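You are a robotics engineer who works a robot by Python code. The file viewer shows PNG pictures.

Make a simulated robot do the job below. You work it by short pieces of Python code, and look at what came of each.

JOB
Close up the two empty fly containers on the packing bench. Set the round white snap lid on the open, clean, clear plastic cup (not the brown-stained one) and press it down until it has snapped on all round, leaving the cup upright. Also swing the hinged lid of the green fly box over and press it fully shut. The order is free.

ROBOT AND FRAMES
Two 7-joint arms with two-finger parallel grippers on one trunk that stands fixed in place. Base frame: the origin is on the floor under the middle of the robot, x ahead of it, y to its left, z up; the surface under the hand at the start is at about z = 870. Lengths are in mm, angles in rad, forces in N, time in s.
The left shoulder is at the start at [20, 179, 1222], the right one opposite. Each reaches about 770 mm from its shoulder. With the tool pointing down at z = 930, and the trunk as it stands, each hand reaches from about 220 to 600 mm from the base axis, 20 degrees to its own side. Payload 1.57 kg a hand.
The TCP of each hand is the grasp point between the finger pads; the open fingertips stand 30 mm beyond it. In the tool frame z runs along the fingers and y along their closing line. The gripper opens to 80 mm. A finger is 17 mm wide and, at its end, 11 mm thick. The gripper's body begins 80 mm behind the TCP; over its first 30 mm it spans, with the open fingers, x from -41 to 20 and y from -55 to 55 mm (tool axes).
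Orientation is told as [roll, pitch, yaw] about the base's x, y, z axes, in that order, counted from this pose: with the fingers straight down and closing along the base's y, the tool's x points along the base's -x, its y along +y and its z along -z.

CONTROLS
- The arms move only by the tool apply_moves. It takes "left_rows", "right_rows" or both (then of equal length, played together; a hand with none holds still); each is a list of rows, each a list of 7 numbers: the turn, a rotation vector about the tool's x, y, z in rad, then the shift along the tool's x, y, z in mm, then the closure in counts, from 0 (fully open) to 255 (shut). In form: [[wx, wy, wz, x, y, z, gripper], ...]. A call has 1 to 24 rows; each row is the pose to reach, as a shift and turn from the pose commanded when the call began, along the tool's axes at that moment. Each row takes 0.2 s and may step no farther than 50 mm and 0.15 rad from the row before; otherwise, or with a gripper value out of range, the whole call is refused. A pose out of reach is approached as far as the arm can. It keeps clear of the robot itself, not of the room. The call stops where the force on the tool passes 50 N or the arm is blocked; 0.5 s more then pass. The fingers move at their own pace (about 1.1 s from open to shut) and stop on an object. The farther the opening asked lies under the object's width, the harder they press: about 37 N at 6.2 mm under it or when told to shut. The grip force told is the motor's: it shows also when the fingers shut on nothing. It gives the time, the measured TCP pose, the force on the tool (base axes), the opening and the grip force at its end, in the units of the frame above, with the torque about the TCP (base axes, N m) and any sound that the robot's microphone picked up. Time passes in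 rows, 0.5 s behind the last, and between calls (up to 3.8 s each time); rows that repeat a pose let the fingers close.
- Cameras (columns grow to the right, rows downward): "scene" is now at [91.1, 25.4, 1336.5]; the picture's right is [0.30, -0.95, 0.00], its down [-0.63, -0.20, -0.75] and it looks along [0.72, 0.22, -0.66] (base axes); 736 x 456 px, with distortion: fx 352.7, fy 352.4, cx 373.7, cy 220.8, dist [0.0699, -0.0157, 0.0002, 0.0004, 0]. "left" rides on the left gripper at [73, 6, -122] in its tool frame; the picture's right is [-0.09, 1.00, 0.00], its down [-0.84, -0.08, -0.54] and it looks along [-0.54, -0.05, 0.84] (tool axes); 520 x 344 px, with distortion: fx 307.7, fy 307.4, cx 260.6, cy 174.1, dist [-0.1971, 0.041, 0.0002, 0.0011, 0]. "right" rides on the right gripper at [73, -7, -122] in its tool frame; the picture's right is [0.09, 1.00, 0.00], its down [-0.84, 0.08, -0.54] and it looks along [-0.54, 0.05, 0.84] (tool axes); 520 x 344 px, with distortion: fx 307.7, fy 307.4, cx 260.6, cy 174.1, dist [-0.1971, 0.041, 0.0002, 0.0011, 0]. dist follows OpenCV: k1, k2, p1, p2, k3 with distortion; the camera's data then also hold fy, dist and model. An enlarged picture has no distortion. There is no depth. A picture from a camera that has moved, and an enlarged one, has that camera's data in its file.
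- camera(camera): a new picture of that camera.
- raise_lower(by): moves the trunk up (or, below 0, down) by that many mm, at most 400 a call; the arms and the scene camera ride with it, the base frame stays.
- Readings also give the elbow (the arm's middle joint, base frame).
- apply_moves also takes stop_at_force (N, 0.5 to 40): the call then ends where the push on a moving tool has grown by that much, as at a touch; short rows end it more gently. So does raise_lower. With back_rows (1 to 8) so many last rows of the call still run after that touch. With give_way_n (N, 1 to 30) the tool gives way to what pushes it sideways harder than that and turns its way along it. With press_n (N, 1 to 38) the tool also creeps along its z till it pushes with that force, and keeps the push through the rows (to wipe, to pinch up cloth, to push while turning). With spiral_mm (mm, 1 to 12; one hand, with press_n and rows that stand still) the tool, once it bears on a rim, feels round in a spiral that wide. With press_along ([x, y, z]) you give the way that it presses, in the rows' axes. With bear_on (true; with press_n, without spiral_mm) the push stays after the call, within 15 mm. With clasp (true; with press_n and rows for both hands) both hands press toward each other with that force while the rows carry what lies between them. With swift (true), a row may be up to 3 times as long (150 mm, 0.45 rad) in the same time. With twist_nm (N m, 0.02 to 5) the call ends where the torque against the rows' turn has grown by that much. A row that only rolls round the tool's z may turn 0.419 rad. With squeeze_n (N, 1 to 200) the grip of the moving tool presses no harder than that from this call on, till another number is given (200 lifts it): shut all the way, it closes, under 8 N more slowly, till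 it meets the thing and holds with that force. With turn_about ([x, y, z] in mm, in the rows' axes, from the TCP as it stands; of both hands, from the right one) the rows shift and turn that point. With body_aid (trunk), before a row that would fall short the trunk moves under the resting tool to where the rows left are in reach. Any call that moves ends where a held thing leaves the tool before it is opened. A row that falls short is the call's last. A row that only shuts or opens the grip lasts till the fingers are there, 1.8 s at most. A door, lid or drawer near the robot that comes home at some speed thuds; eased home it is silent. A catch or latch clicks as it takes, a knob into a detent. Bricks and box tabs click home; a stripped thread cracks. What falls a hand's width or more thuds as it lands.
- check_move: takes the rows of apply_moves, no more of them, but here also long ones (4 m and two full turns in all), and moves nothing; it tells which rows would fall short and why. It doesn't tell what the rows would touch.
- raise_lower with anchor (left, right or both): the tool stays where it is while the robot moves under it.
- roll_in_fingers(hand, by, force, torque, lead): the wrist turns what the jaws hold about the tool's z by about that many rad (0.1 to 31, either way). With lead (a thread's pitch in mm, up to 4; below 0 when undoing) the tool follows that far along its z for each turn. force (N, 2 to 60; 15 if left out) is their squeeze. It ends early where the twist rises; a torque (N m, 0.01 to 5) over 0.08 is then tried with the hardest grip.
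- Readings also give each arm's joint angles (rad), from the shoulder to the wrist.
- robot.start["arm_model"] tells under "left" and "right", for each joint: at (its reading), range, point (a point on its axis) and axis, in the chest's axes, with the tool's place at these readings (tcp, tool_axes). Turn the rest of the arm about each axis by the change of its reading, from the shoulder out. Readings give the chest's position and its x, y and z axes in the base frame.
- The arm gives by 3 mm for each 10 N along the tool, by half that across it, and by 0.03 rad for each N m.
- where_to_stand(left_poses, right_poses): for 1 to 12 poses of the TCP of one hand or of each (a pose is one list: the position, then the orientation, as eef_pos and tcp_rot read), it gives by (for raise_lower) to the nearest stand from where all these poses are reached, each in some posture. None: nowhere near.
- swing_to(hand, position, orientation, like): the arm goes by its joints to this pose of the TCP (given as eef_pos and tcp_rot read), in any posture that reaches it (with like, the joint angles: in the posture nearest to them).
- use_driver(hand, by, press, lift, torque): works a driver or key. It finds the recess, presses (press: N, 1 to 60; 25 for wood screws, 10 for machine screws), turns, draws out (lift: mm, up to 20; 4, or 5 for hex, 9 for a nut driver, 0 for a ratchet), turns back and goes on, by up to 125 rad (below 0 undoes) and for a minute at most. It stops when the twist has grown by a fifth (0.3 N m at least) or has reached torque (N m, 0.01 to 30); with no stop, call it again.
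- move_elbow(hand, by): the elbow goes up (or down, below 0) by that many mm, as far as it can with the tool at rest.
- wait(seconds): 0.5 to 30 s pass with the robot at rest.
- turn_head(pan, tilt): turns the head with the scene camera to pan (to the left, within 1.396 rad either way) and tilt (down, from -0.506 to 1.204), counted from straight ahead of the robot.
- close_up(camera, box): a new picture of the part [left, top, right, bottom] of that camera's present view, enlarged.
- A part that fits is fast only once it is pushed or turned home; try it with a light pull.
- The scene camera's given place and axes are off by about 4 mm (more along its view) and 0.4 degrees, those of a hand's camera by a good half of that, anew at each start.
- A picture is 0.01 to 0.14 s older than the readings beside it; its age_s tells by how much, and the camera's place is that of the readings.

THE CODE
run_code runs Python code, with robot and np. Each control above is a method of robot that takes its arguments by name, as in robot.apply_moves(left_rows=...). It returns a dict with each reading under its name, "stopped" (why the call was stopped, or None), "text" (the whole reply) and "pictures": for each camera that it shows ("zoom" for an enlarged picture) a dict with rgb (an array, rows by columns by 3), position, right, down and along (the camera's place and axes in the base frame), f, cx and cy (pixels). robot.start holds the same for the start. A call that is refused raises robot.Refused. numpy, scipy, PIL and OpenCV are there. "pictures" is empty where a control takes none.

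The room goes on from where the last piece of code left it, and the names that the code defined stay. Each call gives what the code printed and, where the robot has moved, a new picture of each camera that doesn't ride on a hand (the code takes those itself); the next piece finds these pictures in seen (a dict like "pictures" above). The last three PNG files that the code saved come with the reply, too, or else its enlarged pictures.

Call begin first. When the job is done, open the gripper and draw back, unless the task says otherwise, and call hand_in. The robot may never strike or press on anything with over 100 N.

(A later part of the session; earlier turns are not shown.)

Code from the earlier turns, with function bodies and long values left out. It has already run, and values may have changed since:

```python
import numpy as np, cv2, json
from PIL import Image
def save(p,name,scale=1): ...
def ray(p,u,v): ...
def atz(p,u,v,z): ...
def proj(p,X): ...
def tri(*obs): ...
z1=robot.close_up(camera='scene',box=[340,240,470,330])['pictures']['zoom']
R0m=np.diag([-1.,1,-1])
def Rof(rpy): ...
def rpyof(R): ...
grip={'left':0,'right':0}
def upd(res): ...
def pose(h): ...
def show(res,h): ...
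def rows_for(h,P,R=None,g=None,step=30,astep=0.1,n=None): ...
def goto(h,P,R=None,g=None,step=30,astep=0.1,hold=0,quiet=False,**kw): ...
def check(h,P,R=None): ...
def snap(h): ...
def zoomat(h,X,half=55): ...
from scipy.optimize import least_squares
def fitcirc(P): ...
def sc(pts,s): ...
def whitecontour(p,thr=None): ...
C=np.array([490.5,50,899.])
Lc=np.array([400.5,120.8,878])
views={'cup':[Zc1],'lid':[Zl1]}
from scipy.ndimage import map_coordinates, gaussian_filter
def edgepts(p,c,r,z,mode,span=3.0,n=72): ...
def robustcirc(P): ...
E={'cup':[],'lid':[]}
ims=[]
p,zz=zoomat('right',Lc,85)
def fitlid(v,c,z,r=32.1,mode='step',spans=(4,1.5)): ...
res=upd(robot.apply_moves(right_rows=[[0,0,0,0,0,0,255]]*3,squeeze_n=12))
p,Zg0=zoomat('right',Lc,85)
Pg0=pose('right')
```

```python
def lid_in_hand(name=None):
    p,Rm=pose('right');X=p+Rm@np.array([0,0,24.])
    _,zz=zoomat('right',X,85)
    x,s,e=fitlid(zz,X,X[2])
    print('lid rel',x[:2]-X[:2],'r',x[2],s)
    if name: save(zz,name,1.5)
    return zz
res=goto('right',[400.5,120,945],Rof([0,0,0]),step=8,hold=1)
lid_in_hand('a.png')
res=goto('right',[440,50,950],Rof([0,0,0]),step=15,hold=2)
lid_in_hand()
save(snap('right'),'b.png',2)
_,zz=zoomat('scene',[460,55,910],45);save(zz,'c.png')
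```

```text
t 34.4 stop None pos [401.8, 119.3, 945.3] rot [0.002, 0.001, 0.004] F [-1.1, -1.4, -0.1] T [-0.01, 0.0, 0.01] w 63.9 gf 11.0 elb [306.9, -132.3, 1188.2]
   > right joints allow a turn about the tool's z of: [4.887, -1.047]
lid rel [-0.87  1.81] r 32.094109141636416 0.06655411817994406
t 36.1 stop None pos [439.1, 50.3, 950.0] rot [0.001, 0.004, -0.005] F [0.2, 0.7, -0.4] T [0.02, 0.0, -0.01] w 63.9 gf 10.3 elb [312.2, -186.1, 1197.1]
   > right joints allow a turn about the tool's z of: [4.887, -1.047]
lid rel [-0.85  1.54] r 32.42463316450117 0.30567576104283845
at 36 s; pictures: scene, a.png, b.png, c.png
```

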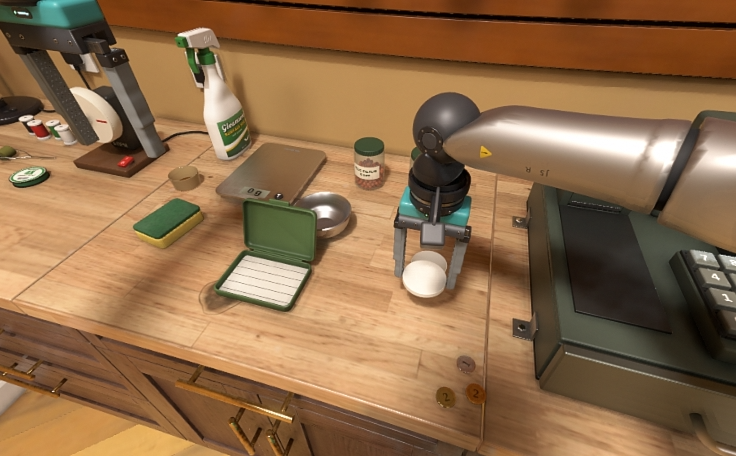

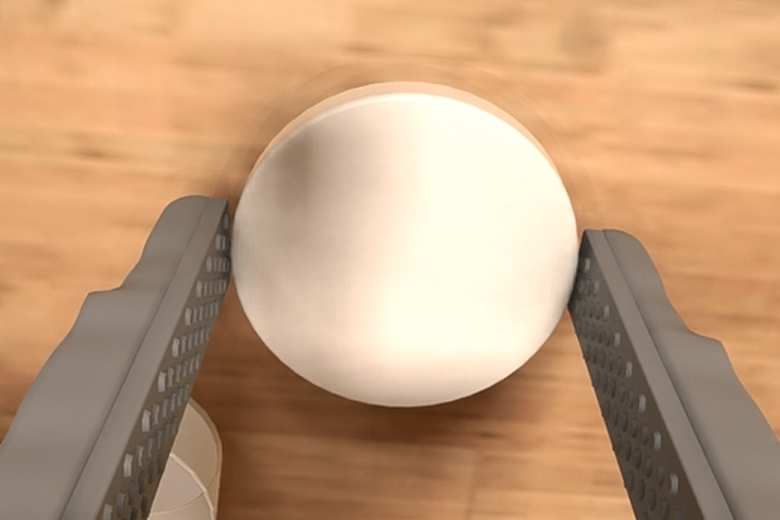

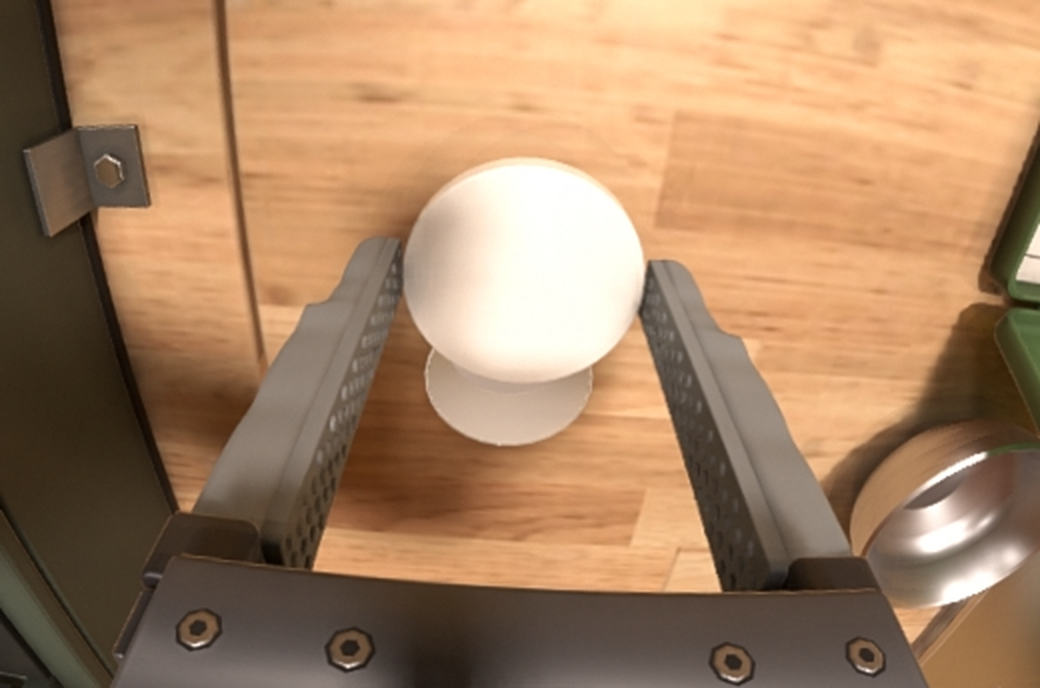

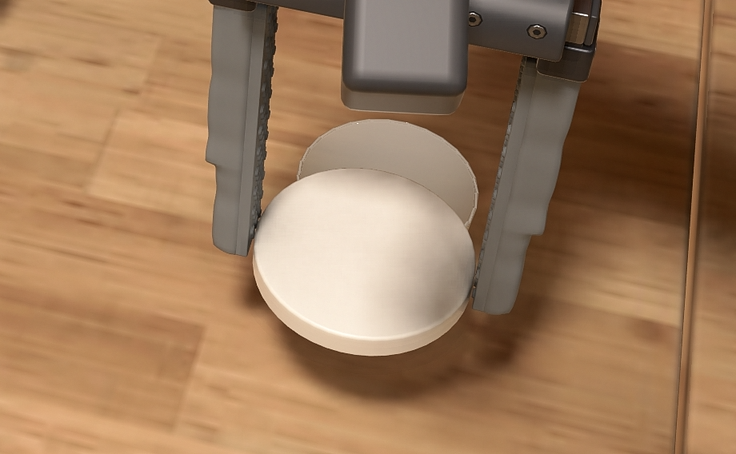

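```python
rr=robot.camera(camera='right');print(rr.keys())
now=rr['pictures']['right']
def camintool(pic,ps):
    P,Rm=ps
    return Rm.T@(pic['position']-P), Rm.T@pic['along'], Rm.T@pic['right']
np.set_printoptions(precision=4)
print(camintool(Zg0,Pg0));print(camintool(now,pose('right')))
print(Zg0['f'],Zg0['cx'],Zg0['cy'])
both=np.hstack([np.asarray(p['rgb'])[60:220,150:370],np.asarray(now['rgb'])[60:220,150:370]])
Image.fromarray(both.astype(np.uint8)).resize((1320,480),Image.LANCZOS).save('a.png')
mix=(np.asarray(p['rgb']).astype(float)+np.asarray(now['rgb']))/2
Image.fromarray(mix[60:220,150:370].astype(np.uint8)).resize((880,640),Image.LANCZOS).save('b.png')
np.set_printoptions(precision=2)
```

```text
dict_keys(['stopped', 'text', 'taken', 'pictures'])
(array([  73.2516,   -7.2075, -122.1268]), array([-0.5373,  0.0483,  0.842 ]), array([0.09  , 0.996 , 0.0004]))
(array([  73.053 ,   -6.1422, -120.715 ]), array([-0.5396,  0.0512,  0.8403]), array([ 0.0914,  0.9959, -0.002 ]))
580.9 254.2 239.8
at 36 s; pictures: a.png, b.png
```

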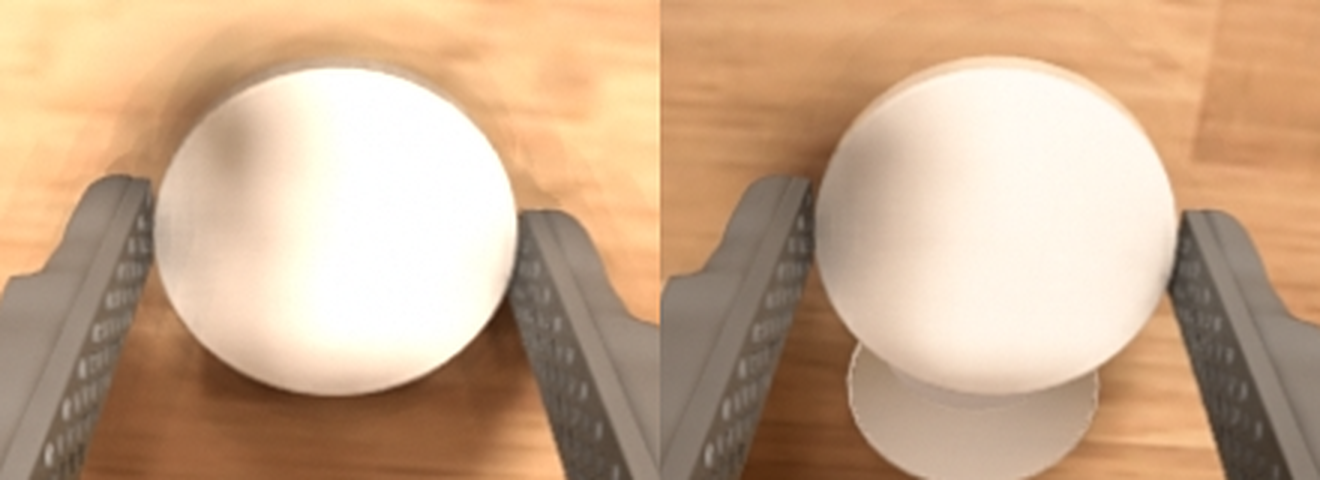

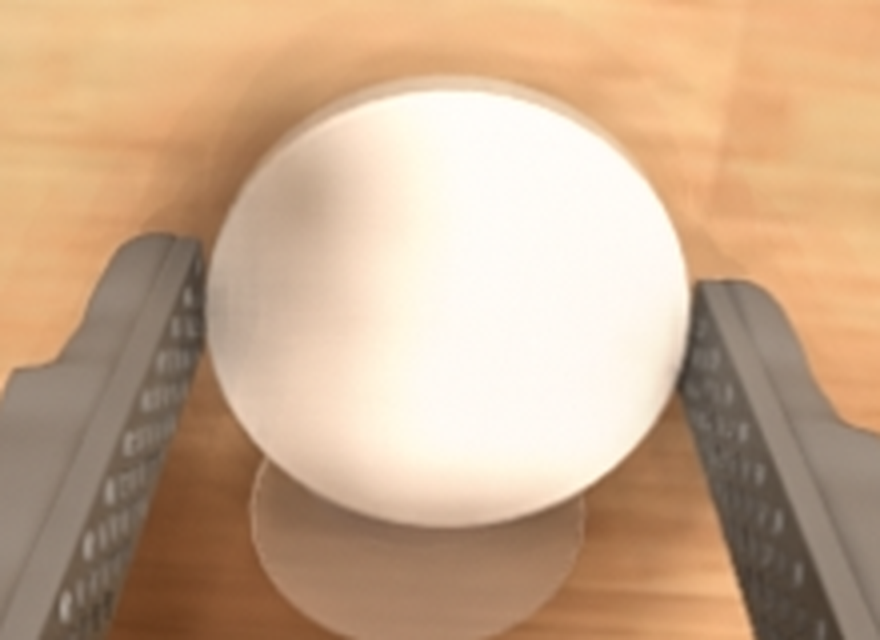

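```python
camT=np.array([73.,-6.7,-121.7])
al=np.array([-0.539,0.0498,0.841]);al/=np.linalg.norm(al)
rt=np.array([0.092,0.9957,0.0]);rt-=al*(rt@al);rt/=np.linalg.norm(rt)
dn=np.cross(al,rt)
print(dn)
def intool(pic):
    # picture with the camera placed in a frame: base-like axes, origin at the TCP (yaw 0, tool straight down)
    q=dict(pic);q['position']=R0m@camT;q['along']=R0m@al;q['right']=R0m@rt;q['down']=R0m@dn;return q
zz=intool(Zg0);x,s,e=fitlid(zz,[0,0],-24);print('lid in tool',x,s)
LidT=x[:2].copy()
res=goto('right',[425,50,936],Rof([0,0,0]),step=10,hold=2)
pp,zz=zoomat('right',[490.8,49.6,899],60);save(zz,'a.png',1.5)
P,_=pose('right')
q=intool(zz)
for zr in (897,898,899,900):
    e=edgepts(q,np.array([490.8,49.6])-P[:2],28.4,zr-P[2],'ridge',3)
    x,s=robustcirc([atz(q,a,b,zr-P[2]) for a,b in e]);print(zr,x,s,x[:2]+P[:2])
```

```text
[-0.84  0.08 -0.54]
lid in tool [ 0.41  0.61 32.19] 0.04133338860713209
t 37.0 stop None pos [424.1, 48.9, 935.0] rot [-0.001, 0.003, 0.002] F [-0.4, 0.0, 0.8] T [0.0, -0.04, 0.0] w 63.9 gf 10.7 elb [308.6, -191.5, 1188.3]
   > right joints allow a turn about the tool's z of: [4.887, -1.047]
897 [67.66  0.54 28.74] 0.07671318636277746 [491.76  49.44]
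898 [66.78  0.49 28.57] 0.08512223999918511 [490.88  49.39]
899 [65.89  0.45 28.4 ] 0.0793799174947516 [489.99  49.35]
900 [65.01  0.4  28.22] 0.08375302885616698 [489.11  49.3 ]
at 37 s; pictures: scene, a.png
```

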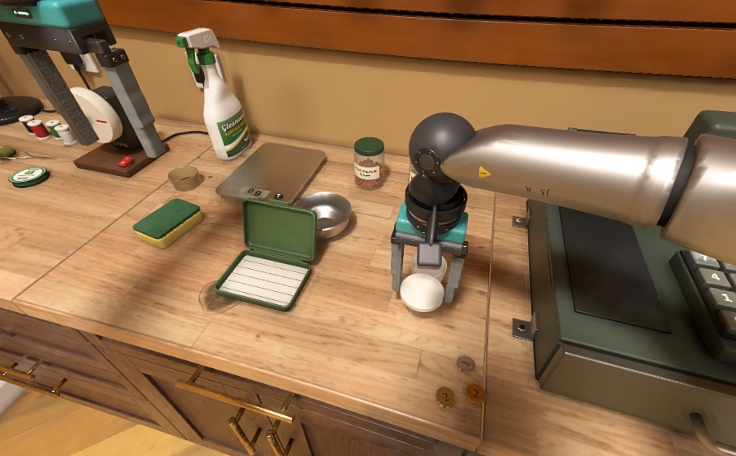

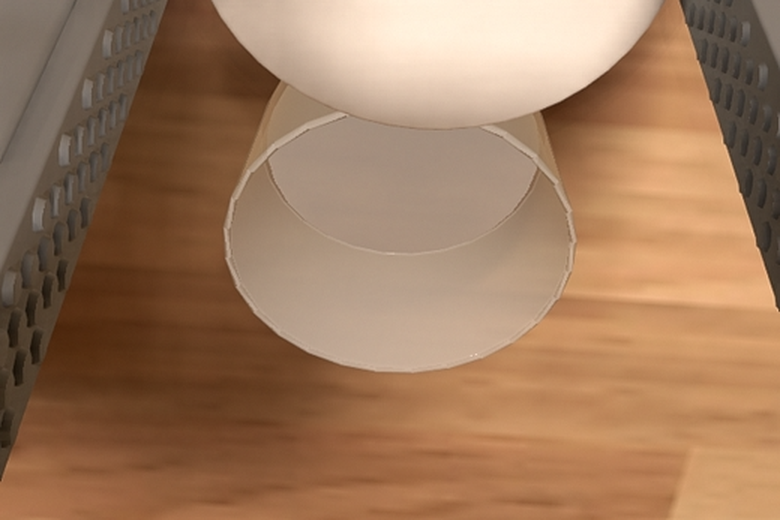

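```python
def rel(h,d,g=None,step=20,hold=1,quiet=False,Rnom=None,**kw):
    _,Rc=pose(h)
    if Rnom is not None: Rc=Rnom
    if g is not None: grip[h]=g
    dt=Rc.T@np.array(d,float);n=max(1,int(np.ceil(np.linalg.norm(dt)/step)))
    rows=[[0,0,0,*map(float,dt*k/n),grip[h]] for k in range(1,n+1)];rows+=[rows[-1]]*hold
    res=upd(robot.apply_moves(**{h+'_rows':rows},**kw))
    if not quiet: show(res,h)
    return res
res=rel('right',[0,0,2],Rnom=R0m,quiet=True,hold=0)
res=rel('right',[66.3,0,0],Rnom=R0m,step=12,hold=2)
res=rel('right',[0,0,-3],Rnom=R0m,hold=2)
_,zz=zoomat('right',[490.8,49.6,905],80);save(zz,'a.png',1.5);Zh=zz
_,zz=zoomat('scene',[490.8,55,895],38);save(zz,'b.png',1.3)
```

```text
t 39.4 stop None pos [490.5, 49.9, 937.7] rot [0.001, 0.003, 0.003] F [0.2, 0.3, -0.8] T [-0.01, 0.03, 0.0] w 63.9 gf 10.5 elb [309.4, -146.0, 1186.3]
   > right joints allow a turn about the tool's z of: [5.236, -0.698]
t 40.1 stop None pos [490.0, 49.7, 933.6] rot [-0.001, 0.003, 0.002] F [0.1, -0.7, -0.1] T [-0.05, 0.01, 0.01] w 63.9 gf 10.2 elb [309.6, -142.2, 1187.1]
   > right joints allow a turn about the tool's z of: [5.236, -0.698]
at 40 s; pictures: scene, a.png, b.png
```

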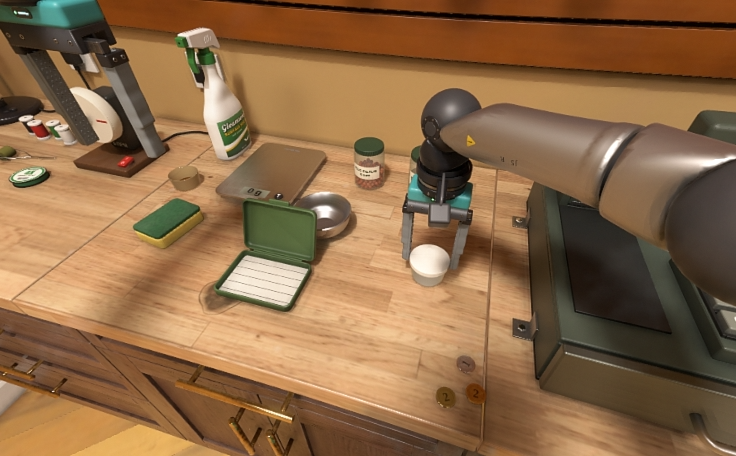

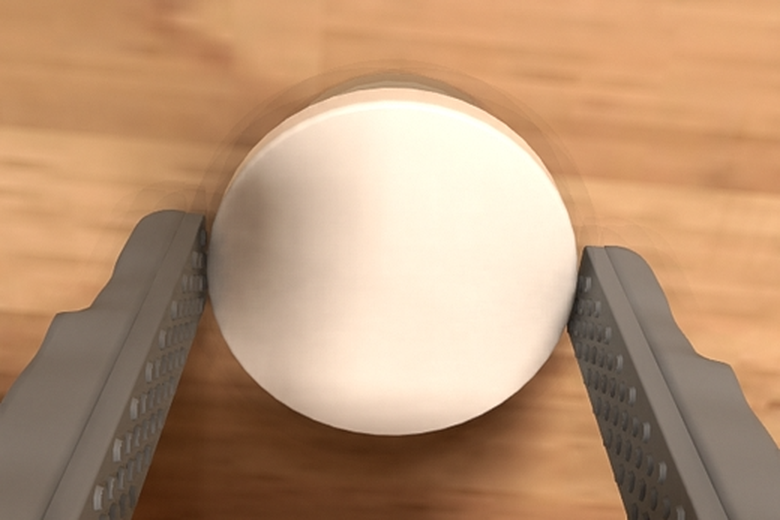

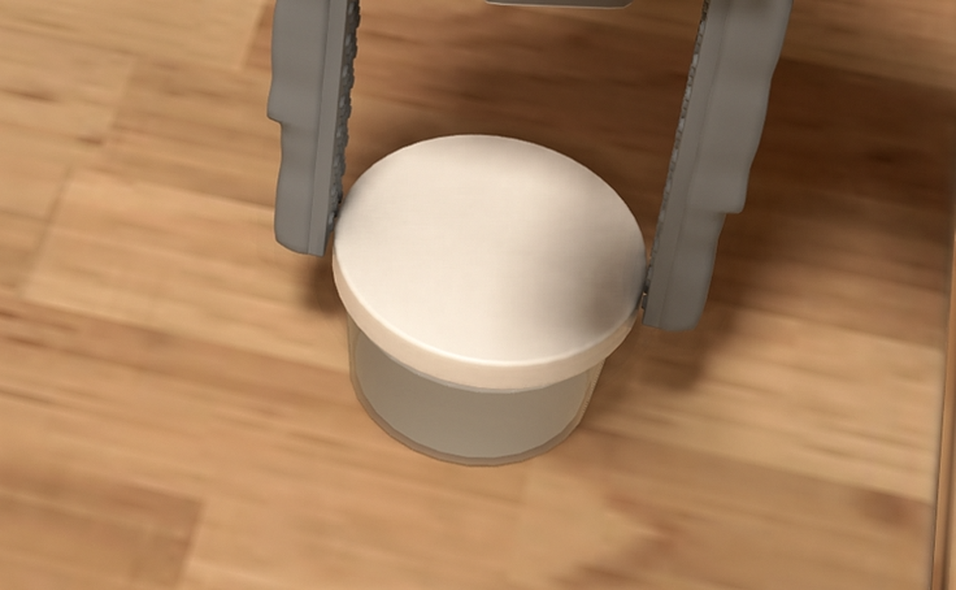

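```python
Zs=zz
for zt in (909,910,911):
    x,s,e=fitlid(Zs,[491,55.5],zt,spans=(2.5,1.2));print('lid scene',zt,x,s)
for zr in (897,898,899):
    x,s,e=fitlid(z1,[491,56],zr,r=28.6,mode='ridge',spans=(2.5,1.2));print('rim scene',zr,x,s)
pts=sc([(334,245),(345,195),(385,157),(440,137),(475,134),(530,142),(585,170),(628,213),(645,262),(632,312),(590,347),(505,365),(440,355),(385,325),(348,287)],1.3)
print([fitcirc([atz(Zs,u,v,zt) for u,v in pts]) for zt in (909,910,911)])
```

```text
lid scene 909 [492.64  55.62  32.62] 0.1093048654178368
lid scene 910 [491.71  55.55  32.55] 0.10649820859194747
lid scene 911 [490.76  55.47  32.47] 0.10112079497001147
rim scene 897 [492.48  55.84  28.95] 0.0714986087977163
rim scene 898 [491.6   55.77  28.91] 0.07772318595840844
rim scene 899 [490.69  55.71  28.84] 0.08797577970920933
[(array([492.52,  55.89]), np.float64(32.51622007972713), np.float64(0.26128345371461176)), (array([491.58,  55.82]), np.float64(32.440105332348075), np.float64(0.260671835143115)), (array([490.64,  55.75]), np.float64(32.36399058496766), np.float64(0.2600602165715889))]
at 40 s; pictures: none, as the robot has not moved
```

```python
res=rel('right',[0,0,-12],Rnom=R0m,step=0.7,hold=0,stop_at_force=4)
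res=upd(robot.wait(seconds=0.6));show(res,'right')
_,zz=zoomat('right',[490.8,49.6,900],80);save(zz,'a.png',1.5)
_,zz=zoomat('scene',[490.8,55,895],38);save(zz,'b.png',1.3)
```

```text
t 44.3 stop stopped in row 18 (right hand): the force on the tool changed by as much as was asked; the commanded pose now lies on the row's line, as far along as the tool got pos [489.5, 49.4, 924.8] rot [-0.001, 0.003, 0.002] F [-0.8, 0.9, 0.5] T [-0.02, 0.0, 0.0] w 63.9 gf 10.7 elb [307.4, -142.1, 1179.0]
   > right joints allow a turn about the tool's z of: [5.236, -0.698]
   > heard: snap
   > stopped in row 18 (right hand): the force on the tool changed by as much as was asked; the commanded pose now lies on the row's line, as far along as the tool got
t 44.9 stop None pos [489.6, 49.4, 924.8] rot [0.001, 0.003, 0.002] F [-0.5, 0.8, 0.5] T [0.0, -0.05, 0.03] w 63.9 gf 10.3 elb [307.4, -142.1, 1179.0]
at 45 s; pictures: scene, a.png, b.png
```

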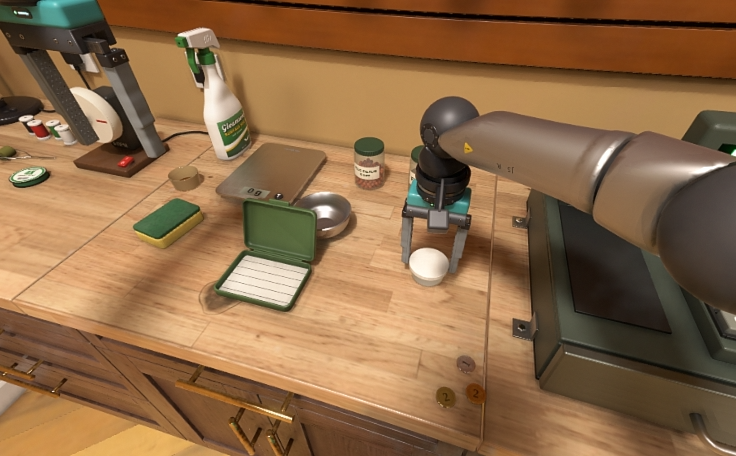

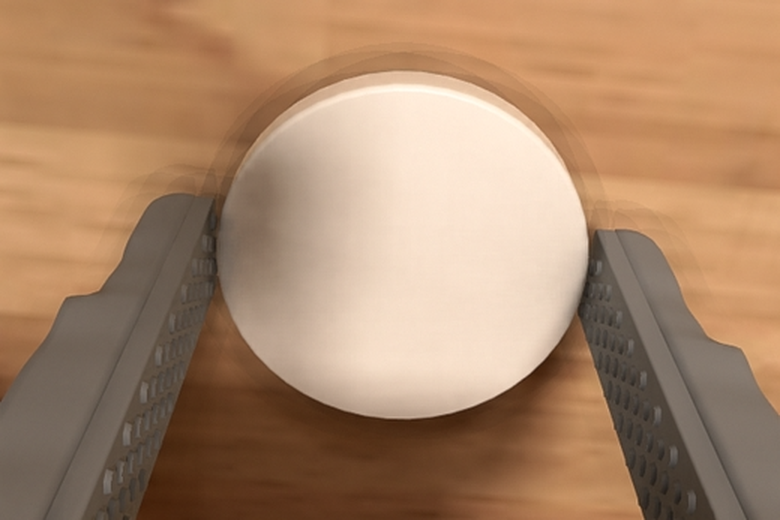

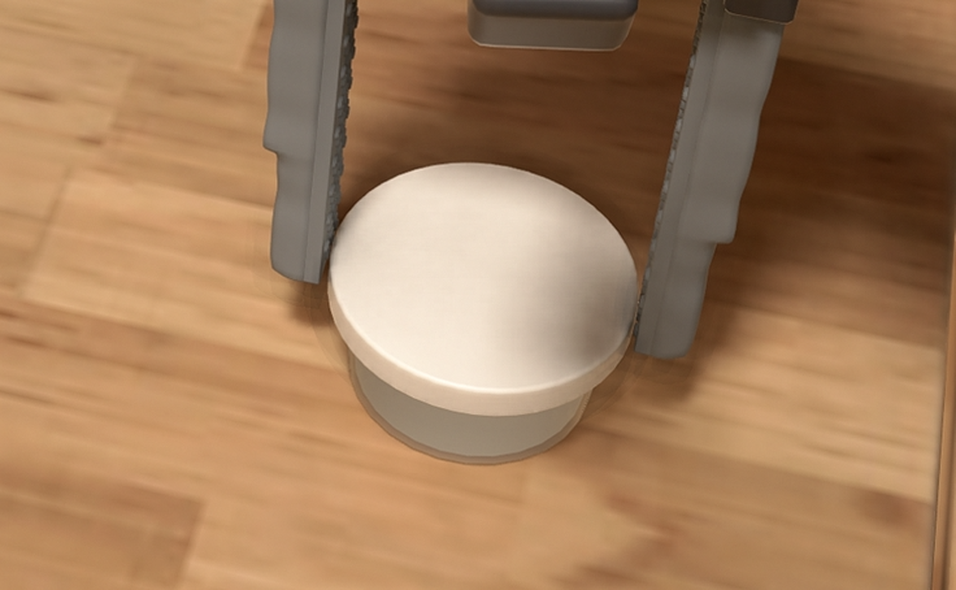

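```python
grip['right']=0
res=upd(robot.apply_moves(right_rows=[[0,0,0,0,0,0,0]]*2));show(res,'right')
res=rel('right',[0,0,22],Rnom=R0m,step=8)
_,zz=zoomat('scene',[490.8,55,895],38);save(zz,'a.png',1.3);Zs2=zz
print(fitlid(Zs2,[491,55.5],900.5,spans=(2.5,1.2))[:2])
grip['right']=255
res=upd(robot.apply_moves(right_rows=[[0,0,0,0,0,0,255]]*2,squeeze_n=20));show(res,'right')
res=goto('right',[490.6,49.5,935],Rof([0,0,0]),step=6)
res=rel('right',[0,0,-10],Rnom=R0m,step=0.8,hold=0,stop_at_force=3)
```

```text
t 45.6 stop None pos [489.6, 49.3, 924.8] rot [0.001, 0.003, 0.002] F [-0.5, 1.0, 1.0] T [0.0, 0.0, 0.0] w 79.8 gf 0.0 elb [307.4, -142.1, 1179.0]
   > right joints allow a turn about the tool's z of: [5.236, -0.698]
t 46.6 stop None pos [490.9, 49.0, 947.6] rot [0.001, 0.003, 0.002] F [-0.2, 0.4, -0.6] T [-0.04, 0.04, -0.01] w 79.8 gf 0.1 elb [310.5, -146.7, 1188.8]
   > right joints allow a turn about the tool's z of: [5.236, -0.698]
(array([492.32,  55.94,  32.57]), np.float64(0.10111348692772282))
t 50.1 stop None pos [490.9, 49.2, 947.8] rot [0.001, 0.003, 0.002] F [0.5, 0.5, 0.8] T [0.02, 0.01, -0.01] w 0.0 gf 0.4 elb [310.5, -146.7, 1188.8]
   > right joints allow a turn about the tool's z of: [5.236, -0.698]
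t 51.0 stop None pos [490.7, 49.9, 933.4] rot [-0.001, 0.003, 0.002] F [0.0, -0.5, 1.2] T [-0.02, -0.01, 0.0] w 0.0 gf 0.4 elb [305.2, -145.2, 1183.3]
   > right joints allow a turn about the tool's z of: [5.236, -0.698]
t 52.9 stop stopped in row 7 (right hand): the force on the tool changed by as much as was asked; the commanded pose now lies on the row's line, as far along as the tool got pos [490.3, 50.9, 930.2] rot [0.001, 0.003, 0.002] F [-0.4, 0.2, 1.0] T [-0.04, -0.02, 0.0] w 0.0 gf 0.3 elb [309.3, -144.0, 1183.5]
   > right joints allow a turn about the tool's z of: [5.236, -0.698]
   > stopped in row 7 (right hand): the force on the tool changed by as much as was asked; the commanded pose now lies on the row's line, as far along as the tool got
at 53 s; pictures: scene, a.png
```

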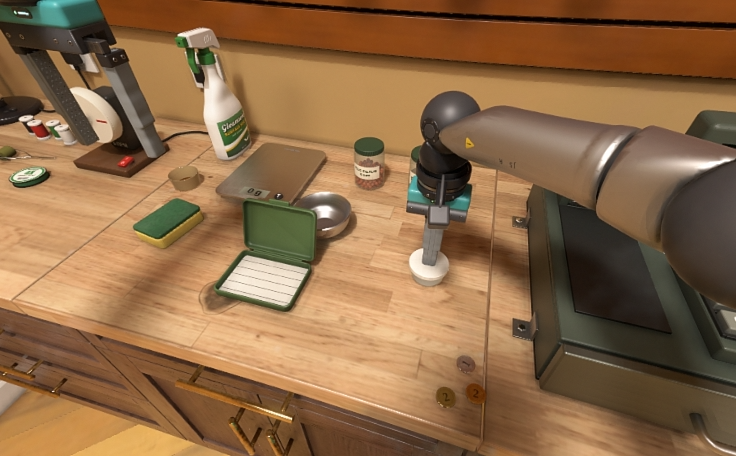

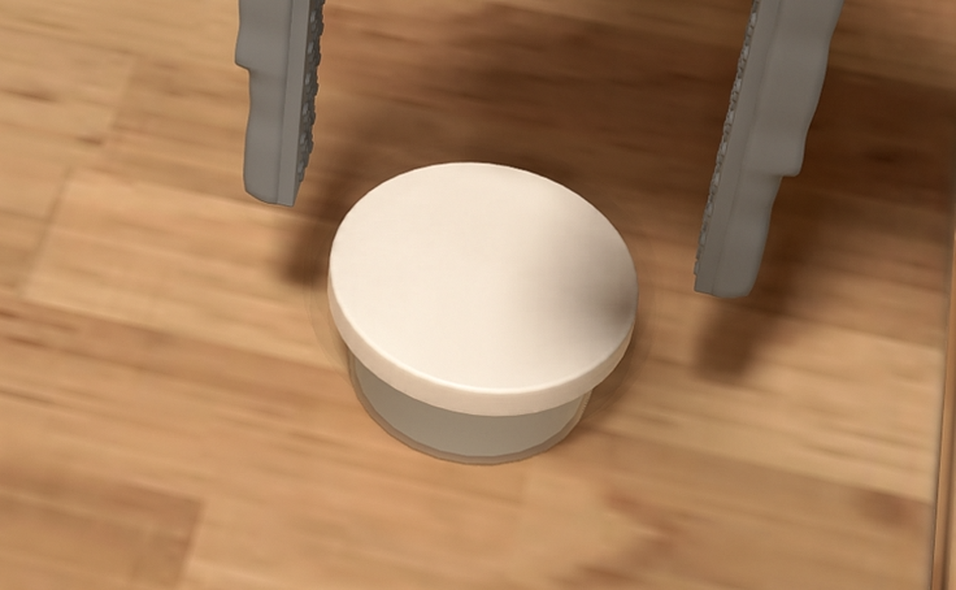

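```python
res=upd(robot.apply_moves(right_rows=[[0,0,0,0,0,0,255]]*12,press_n=20));show(res,'right')
res=goto('right',[490.6,49.5,938],Rof([0,0,0]),step=4,hold=1)
_,zz=zoomat('scene',[490.8,55,895],38);save(zz,'a.png',1.3);Zs3=zz
print(fitlid(Zs3,[491,55.5],900.5,spans=(2.5,1.2))[:2])
```

```text
t 55.5 stop None pos [492.3, 50.8, 931.1] rot [0.005, -0.001, 0.004] F [-1.4, 0.2, 19.6] T [0.02, 0.07, 0.01] w 0.0 gf 0.7 elb [308.3, -143.1, 1183.1]
   > right joints allow a turn about the tool's z of: [5.236, -0.698]
t 56.4 stop None pos [488.6, 51.7, 930.2] rot [0.002, -0.011, -0.005] F [0.9, 1.7, 7.3] T [0.06, -0.03, -0.02] w 0.0 gf 0.3 elb [308.1, -145.1, 1183.4]
   > right joints allow a turn about the tool's z of: [5.236, -0.698]
(array([491.82,  56.39,  32.6 ]), np.float64(0.17621080970983272))
at 56 s; pictures: scene, a.png
```

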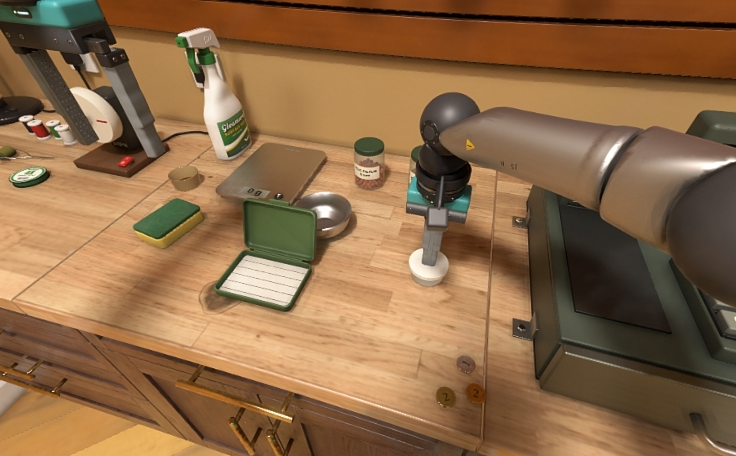

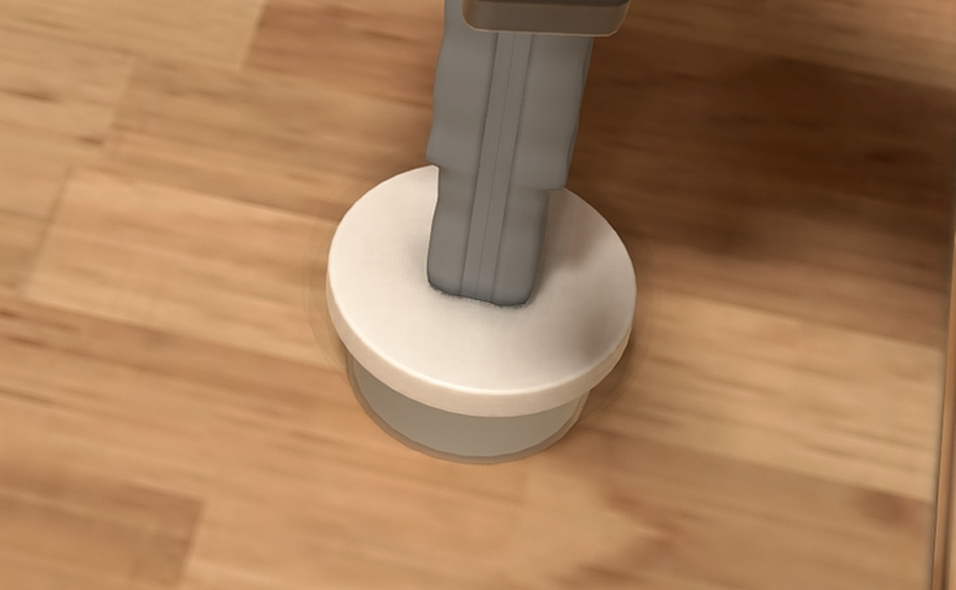

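```python
res=rel('right',[0,0,12],Rnom=R0m,step=4)
cc=np.array([490.3,49.8])
for d in ([17,0],[0,15],[-17,0],[0,-15]):
    res=goto('right',[*(cc+d),937],Rof([0,0,0]),step=10,quiet=True)
    res=rel('right',[0,0,-12],Rnom=R0m,step=1,hold=0,stop_at_force=3,quiet=True)
    print(d,'touch',res['right_eef_pos'],[l for l in res['text'].split('\n') if 'heard' in l])
    res=upd(robot.apply_moves(right_rows=[[0,0,0,0,0,0,255]]*8,press_n=16));show(res,'right')
    res=rel('right',[0,0,16],Rnom=R0m,step=4,quiet=True);print('  up',res['right_eef_pos'],res['right_force'],[l for l in res['text'].split('\n') if 'heard' in l])
res=goto('right',[490.3,49.8,960],Rof([0,0,0]),g=0,step=10,hold=4)
_,zz=zoomat('scene',[490.8,55,895],38);save(zz,'a.png',1.3);Zs4=zz
print(fitlid(Zs4,[491,55.5],900.5,spans=(2.5,1.2))[:2])
_,zz=zoomat('right',[490.8,49.6,900],70);save(zz,'b.png',1.5)
print(fitlid(zz,[490.5,49.6],900.5,spans=(2.5,1.2))[:2])
```

```text
t 57.3 stop None pos [488.0, 50.4, 939.5] rot [-0.002, -0.005, -0.007] F [-0.9, 1.0, -0.2] T [0.02, 0.0, 0.01] w 0.0 gf 0.8 elb [310.3, -149.6, 1186.3]
   > right joints allow a turn about the tool's z of: [5.236, -0.698]
[17, 0] touch [508.2, 47.8, 930.0] []
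t 62.1 stop None pos [508.0, 48.9, 930.7] rot [-0.005, -0.001, 0.007] F [0.1, 0.3, 17.1] T [0.01, 0.11, -0.03] w 0.0 gf 0.1 elb [302.1, -120.6, 1180.0]
   > right joints allow a turn about the tool's z of: [5.236, -0.524]
  up [508.2, 48.3, 938.7] [-0.2, 0.4, 0.0] []
[0, 15] touch [488.5, 65.4, 931.5] []
t 68.2 stop None pos [489.1, 65.2, 931.0] rot [0.003, 0.001, 0.004] F [-0.8, -0.4, 14.6] T [-0.04, 0.08, -0.01] w 0.0 gf 0.3 elb [305.4, -125.6, 1179.0]
   > right joints allow a turn about the tool's z of: [5.236, -0.698]
  up [490.7, 64.4, 938.7] [-0.2, -0.1, 0.6] []
[-17, 0] touch [472.4, 51.0, 931.5] []
t 74.2 stop None pos [473.0, 50.0, 930.6] rot [-0.002, -0.01, -0.006] F [-1.6, -0.5, 15.2] T [-0.04, -0.02, -0.03] w 0.0 gf 0.7 elb [307.8, -162.3, 1182.8]
   > right joints allow a turn about the tool's z of: [5.061, -0.873]
  up [472.4, 49.5, 938.6] [-0.3, 0.2, -0.1] []
[0, -15] touch [490.3, 35.8, 931.8] []
t 80.1 stop None pos [491.5, 35.5, 931.4] rot [0.006, 0.001, 0.001] F [-1.3, -1.1, 14.7] T [0.0, -0.01, 0.02] w 0.0 gf 0.6 elb [309.8, -158.1, 1181.0]
   > right joints allow a turn about the tool's z of: [5.236, -0.698]
  up [490.7, 34.5, 937.3] [0.3, -0.8, -0.1] []
t 82.7 stop None pos [489.0, 49.9, 960.4] rot [0.002, -0.006, -0.002] F [0.5, 0.2, -0.1] T [-0.01, -0.02, -0.01] w 79.8 gf 0.0 elb [308.8, -150.6, 1199.4]
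   > right joints allow a turn about the tool's z of: [5.236, -0.698]
(array([490.  ,  55.64,  32.56]), np.float64(0.08512052077422183))
(array([489.68,  49.4 ,  32.03]), np.float64(0.06088554178117889))
at 83 s; pictures: scene, a.png, b.png
```

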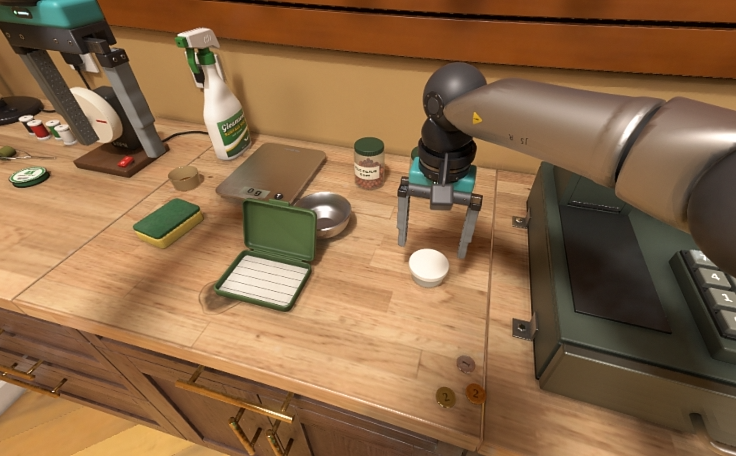

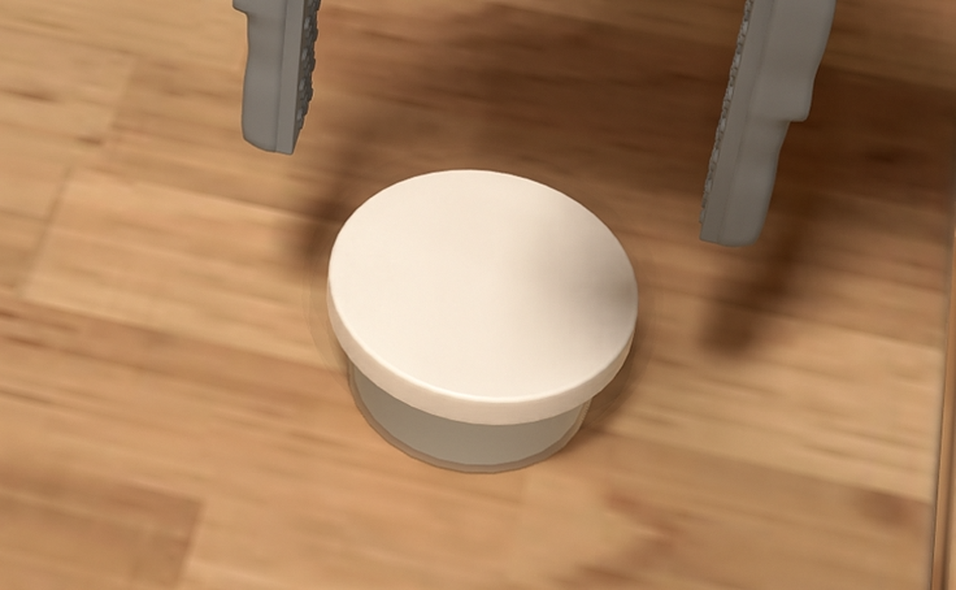

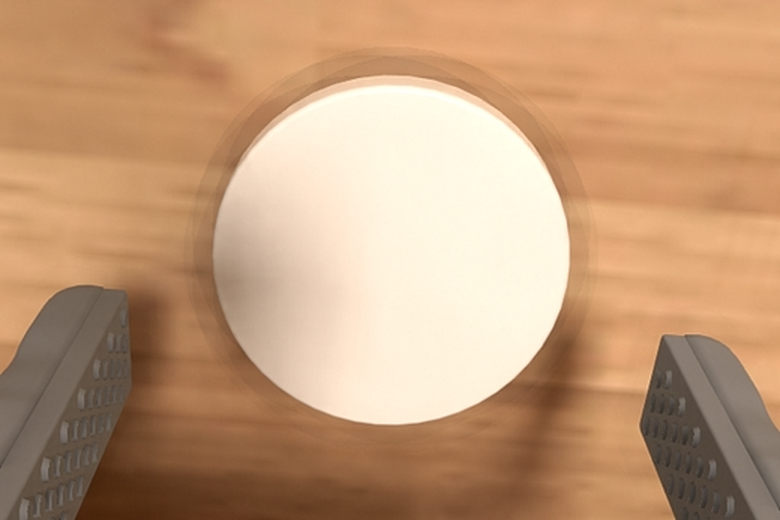

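```python
res=goto('right',[489.2,49.3,925.5],Rof([0,0,0]),step=6,hold=1,stop_at_force=4)
grip['right']=255
res=upd(robot.apply_moves(right_rows=[[0,0,0,0,0,0,255]]*2,squeeze_n=8));show(res,'right')
box=[370,230,490,305]
za=robot.close_up(camera='scene',box=box)['pictures']['zoom']
res=rel('right',[0,0,6],Rnom=R0m,step=1.5,hold=3)
zb=robot.close_up(camera='scene',box=box)['pictures']['zoom']
Image.fromarray(np.hstack([za['rgb'],zb['rgb']]).astype(np.uint8)).save('a.png')
```

```text
t 84.5 stop None pos [490.8, 50.2, 926.7] rot [-0.003, 0.004, 0.001] F [0.5, -0.8, -0.1] T [-0.03, 0.0, 0.01] w 79.8 gf 0.1 elb [307.6, -143.8, 1178.7]
   > right joints allow a turn about the tool's z of: [5.236, -0.698]
t 86.2 stop None pos [490.7, 50.4, 927.2] rot [-0.003, 0.004, 0.001] F [-0.3, 0.5, 0.2] T [0.02, 0.0, 0.04] w 64.3 gf 9.6 elb [307.6, -143.8, 1178.7]
   > right joints allow a turn about the tool's z of: [5.236, -0.698]
t 87.7 stop None pos [490.8, 50.6, 931.9] rot [-0.003, 0.004, 0.001] F [0.4, 0.5, 1.0] T [0.0, 0.01, 0.0] w 64.3 gf 9.3 elb [308.4, -142.1, 1180.7]
   > right joints allow a turn about the tool's z of: [5.236, -0.698]
at 88 s; pictures: scene, a.png
```

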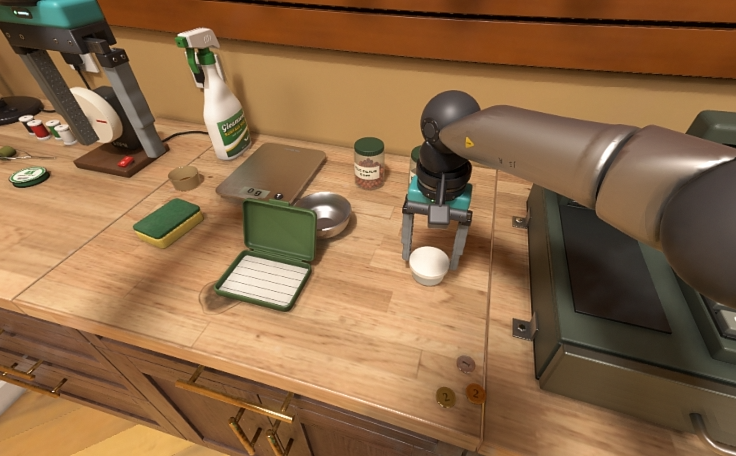

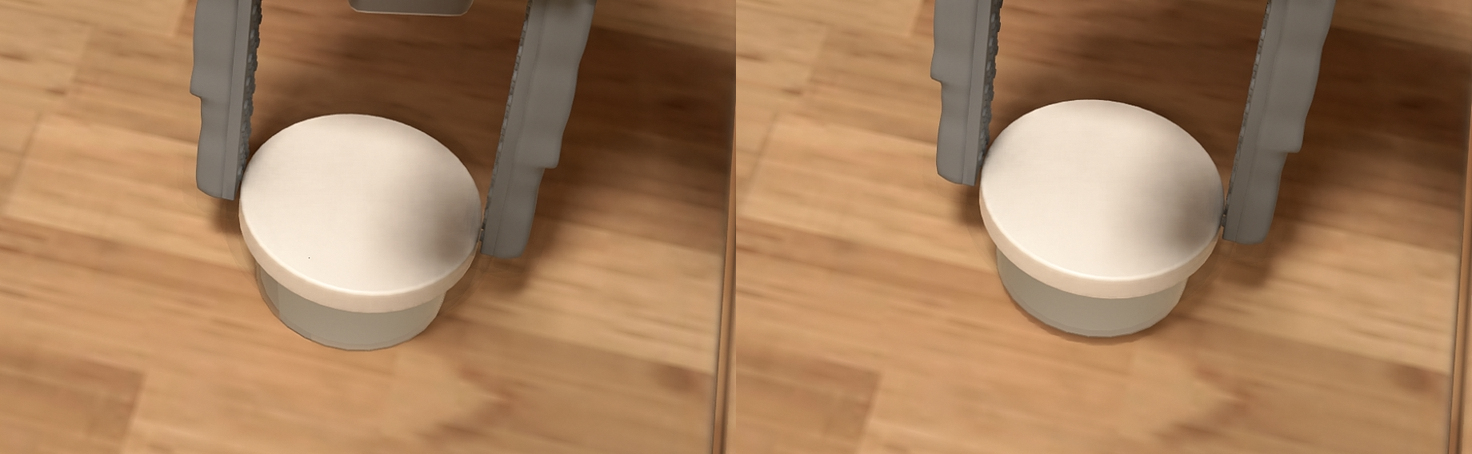

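```python
res=rel('right',[0,0,-9],Rnom=R0m,step=0.7,hold=0,stop_at_force=3)
grip['right']=0
res=upd(robot.apply_moves(right_rows=[[0,0,0,0,0,0,0]]*2));show(res,'right')
res=rel('right',[0,0,60],Rnom=R0m,step=10)
res=goto('right',[420,20,1100],Rof([0,0,0]))
zc=robot.close_up(camera='scene',box=box)['pictures']['zoom'];save(zc,'a.png')
check('left',[420,300,1060],Rof([0,0,0]))
res=goto('left',[400,300,1060],Rof([0,0,0]),hold=2)
L1=snap('left');save(L1,'b.png',2)
```

```text
t 90.7 stop stopped in row 12 (right hand): the force on the tool changed by as much as was asked; the commanded pose now lies on the row's line, as far along as the tool got pos [490.3, 50.9, 925.9] rot [-0.003, 0.004, 0.001] F [-0.8, -0.6, 1.1] T [0.0, 0.01, -0.02] w 64.3 gf 9.7 elb [306.5, -141.3, 1180.9]
   > right joints allow a turn about the tool's z of: [5.236, -0.698]
   > stopped in row 12 (right hand): the force on the tool changed by as much as was asked; the commanded pose now lies on the row's line, as far along as the tool got
t 91.4 stop None pos [490.3, 50.8, 925.8] rot [-0.003, 0.004, 0.001] F [0.1, 0.2, -0.7] T [-0.05, 0.01, 0.0] w 79.9 gf 0.0 elb [306.5, -141.3, 1180.9]
   > right joints allow a turn about the tool's z of: [5.236, -0.698]
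t 93.0 stop None pos [491.7, 50.1, 987.0] rot [-0.003, 0.004, 0.001] F [0.8, 0.1, 1.5] T [-0.02, 0.01, -0.01] w 79.9 gf 0.1 elb [310.8, -152.2, 1211.7]
   > right joints allow a turn about the tool's z of: [5.236, -0.698]
t 94.4 stop None pos [417.5, 20.2, 1099.2] rot [0.001, -0.001, 0.003] F [0.9, 0.3, -0.5] T [0.02, 0.0, 0.01] w 79.9 gf 0.1 elb [302.5, -222.0, 1273.5]
   > right joints allow a turn about the tool's z of: [5.411, -1.047]
every row is in reach
t 95.8 stop None pos [398.6, 299.9, 1060.1] rot [0.002, 0.0, 0.001] F [0.4, 0.0, -0.1] T [0.0, -0.01, 0.01] w 80.2 gf 0.0 elb [165.4, 400.8, 1349.2]
   > left joints allow a turn about the tool's z of: [3.491, -2.618]
at 96 s; pictures: scene, a.png, b.png
```

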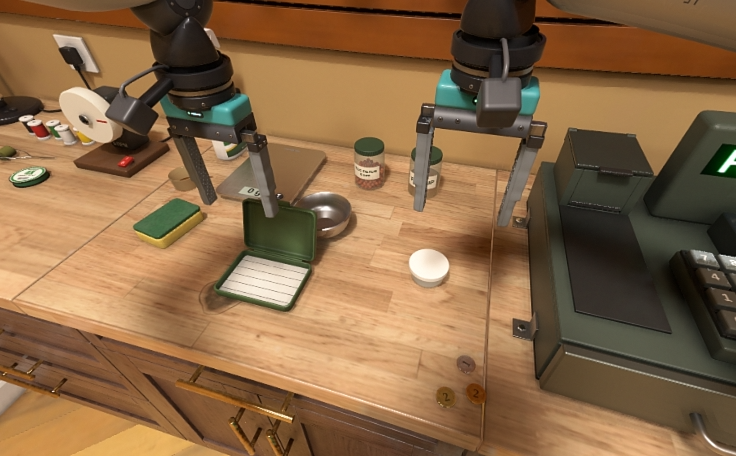

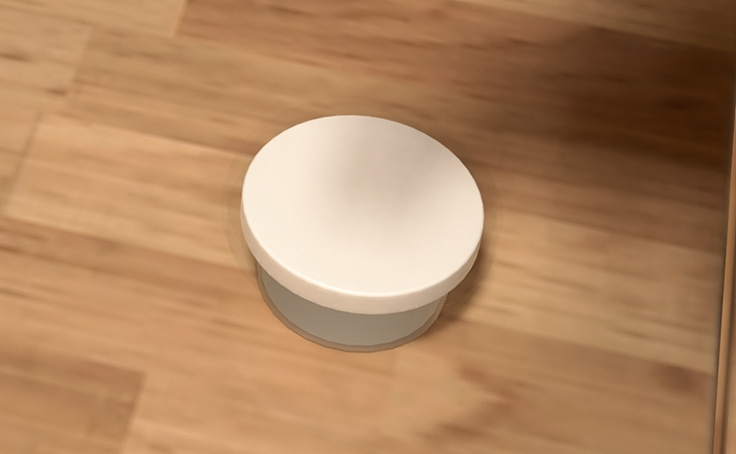

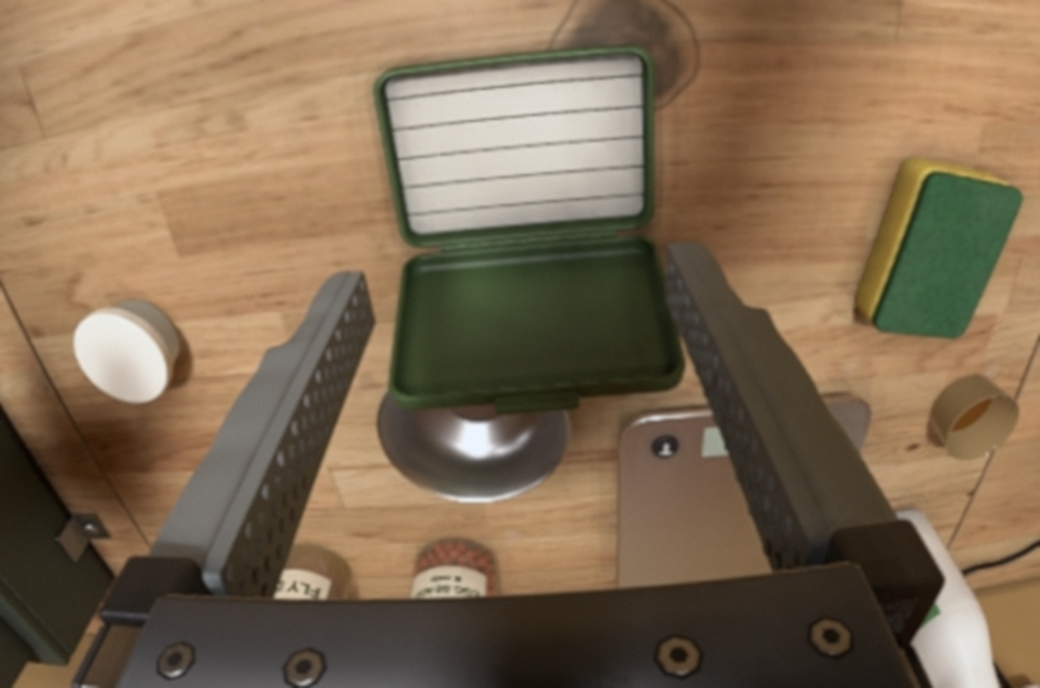

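```python
_,Zb1=zoomat('left',[420,300,910],105);save(Zb1,'a.png',2)
res=goto('left',[500,300,1060],Rof([0,0,0]),hold=2)
L2,Zb2=zoomat('left',[470,300,930],115);save(L2,'b.png',2)
res=goto('left',[450,330,1060],Rof([0,0,-np.pi/2]),hold=2)
L3=snap('left');save(L3,'c.png',2)
```

```text
t 97.3 stop None pos [500.2, 298.3, 1059.3] rot [0.0, 0.0, 0.001] F [-0.4, 0.0, -0.3] T [-0.01, 0.04, -0.01] w 80.2 gf 0.0 elb [238.6, 339.5, 1329.4]
   > left joints allow a turn about the tool's z of: [3.316, -2.793]
t 101.0 stop None pos [451.3, 330.8, 1061.6] rot [0.005, -0.001, -1.575] F [-1.2, -0.1, 0.7] T [0.0, -0.01, 0.0] w 80.2 gf 0.0 elb [190.9, 395.3, 1314.3]
   > left joints allow a turn about the tool's z of: [1.745, -4.363]
at 101 s; pictures: scene, a.png, b.png, c.png
```

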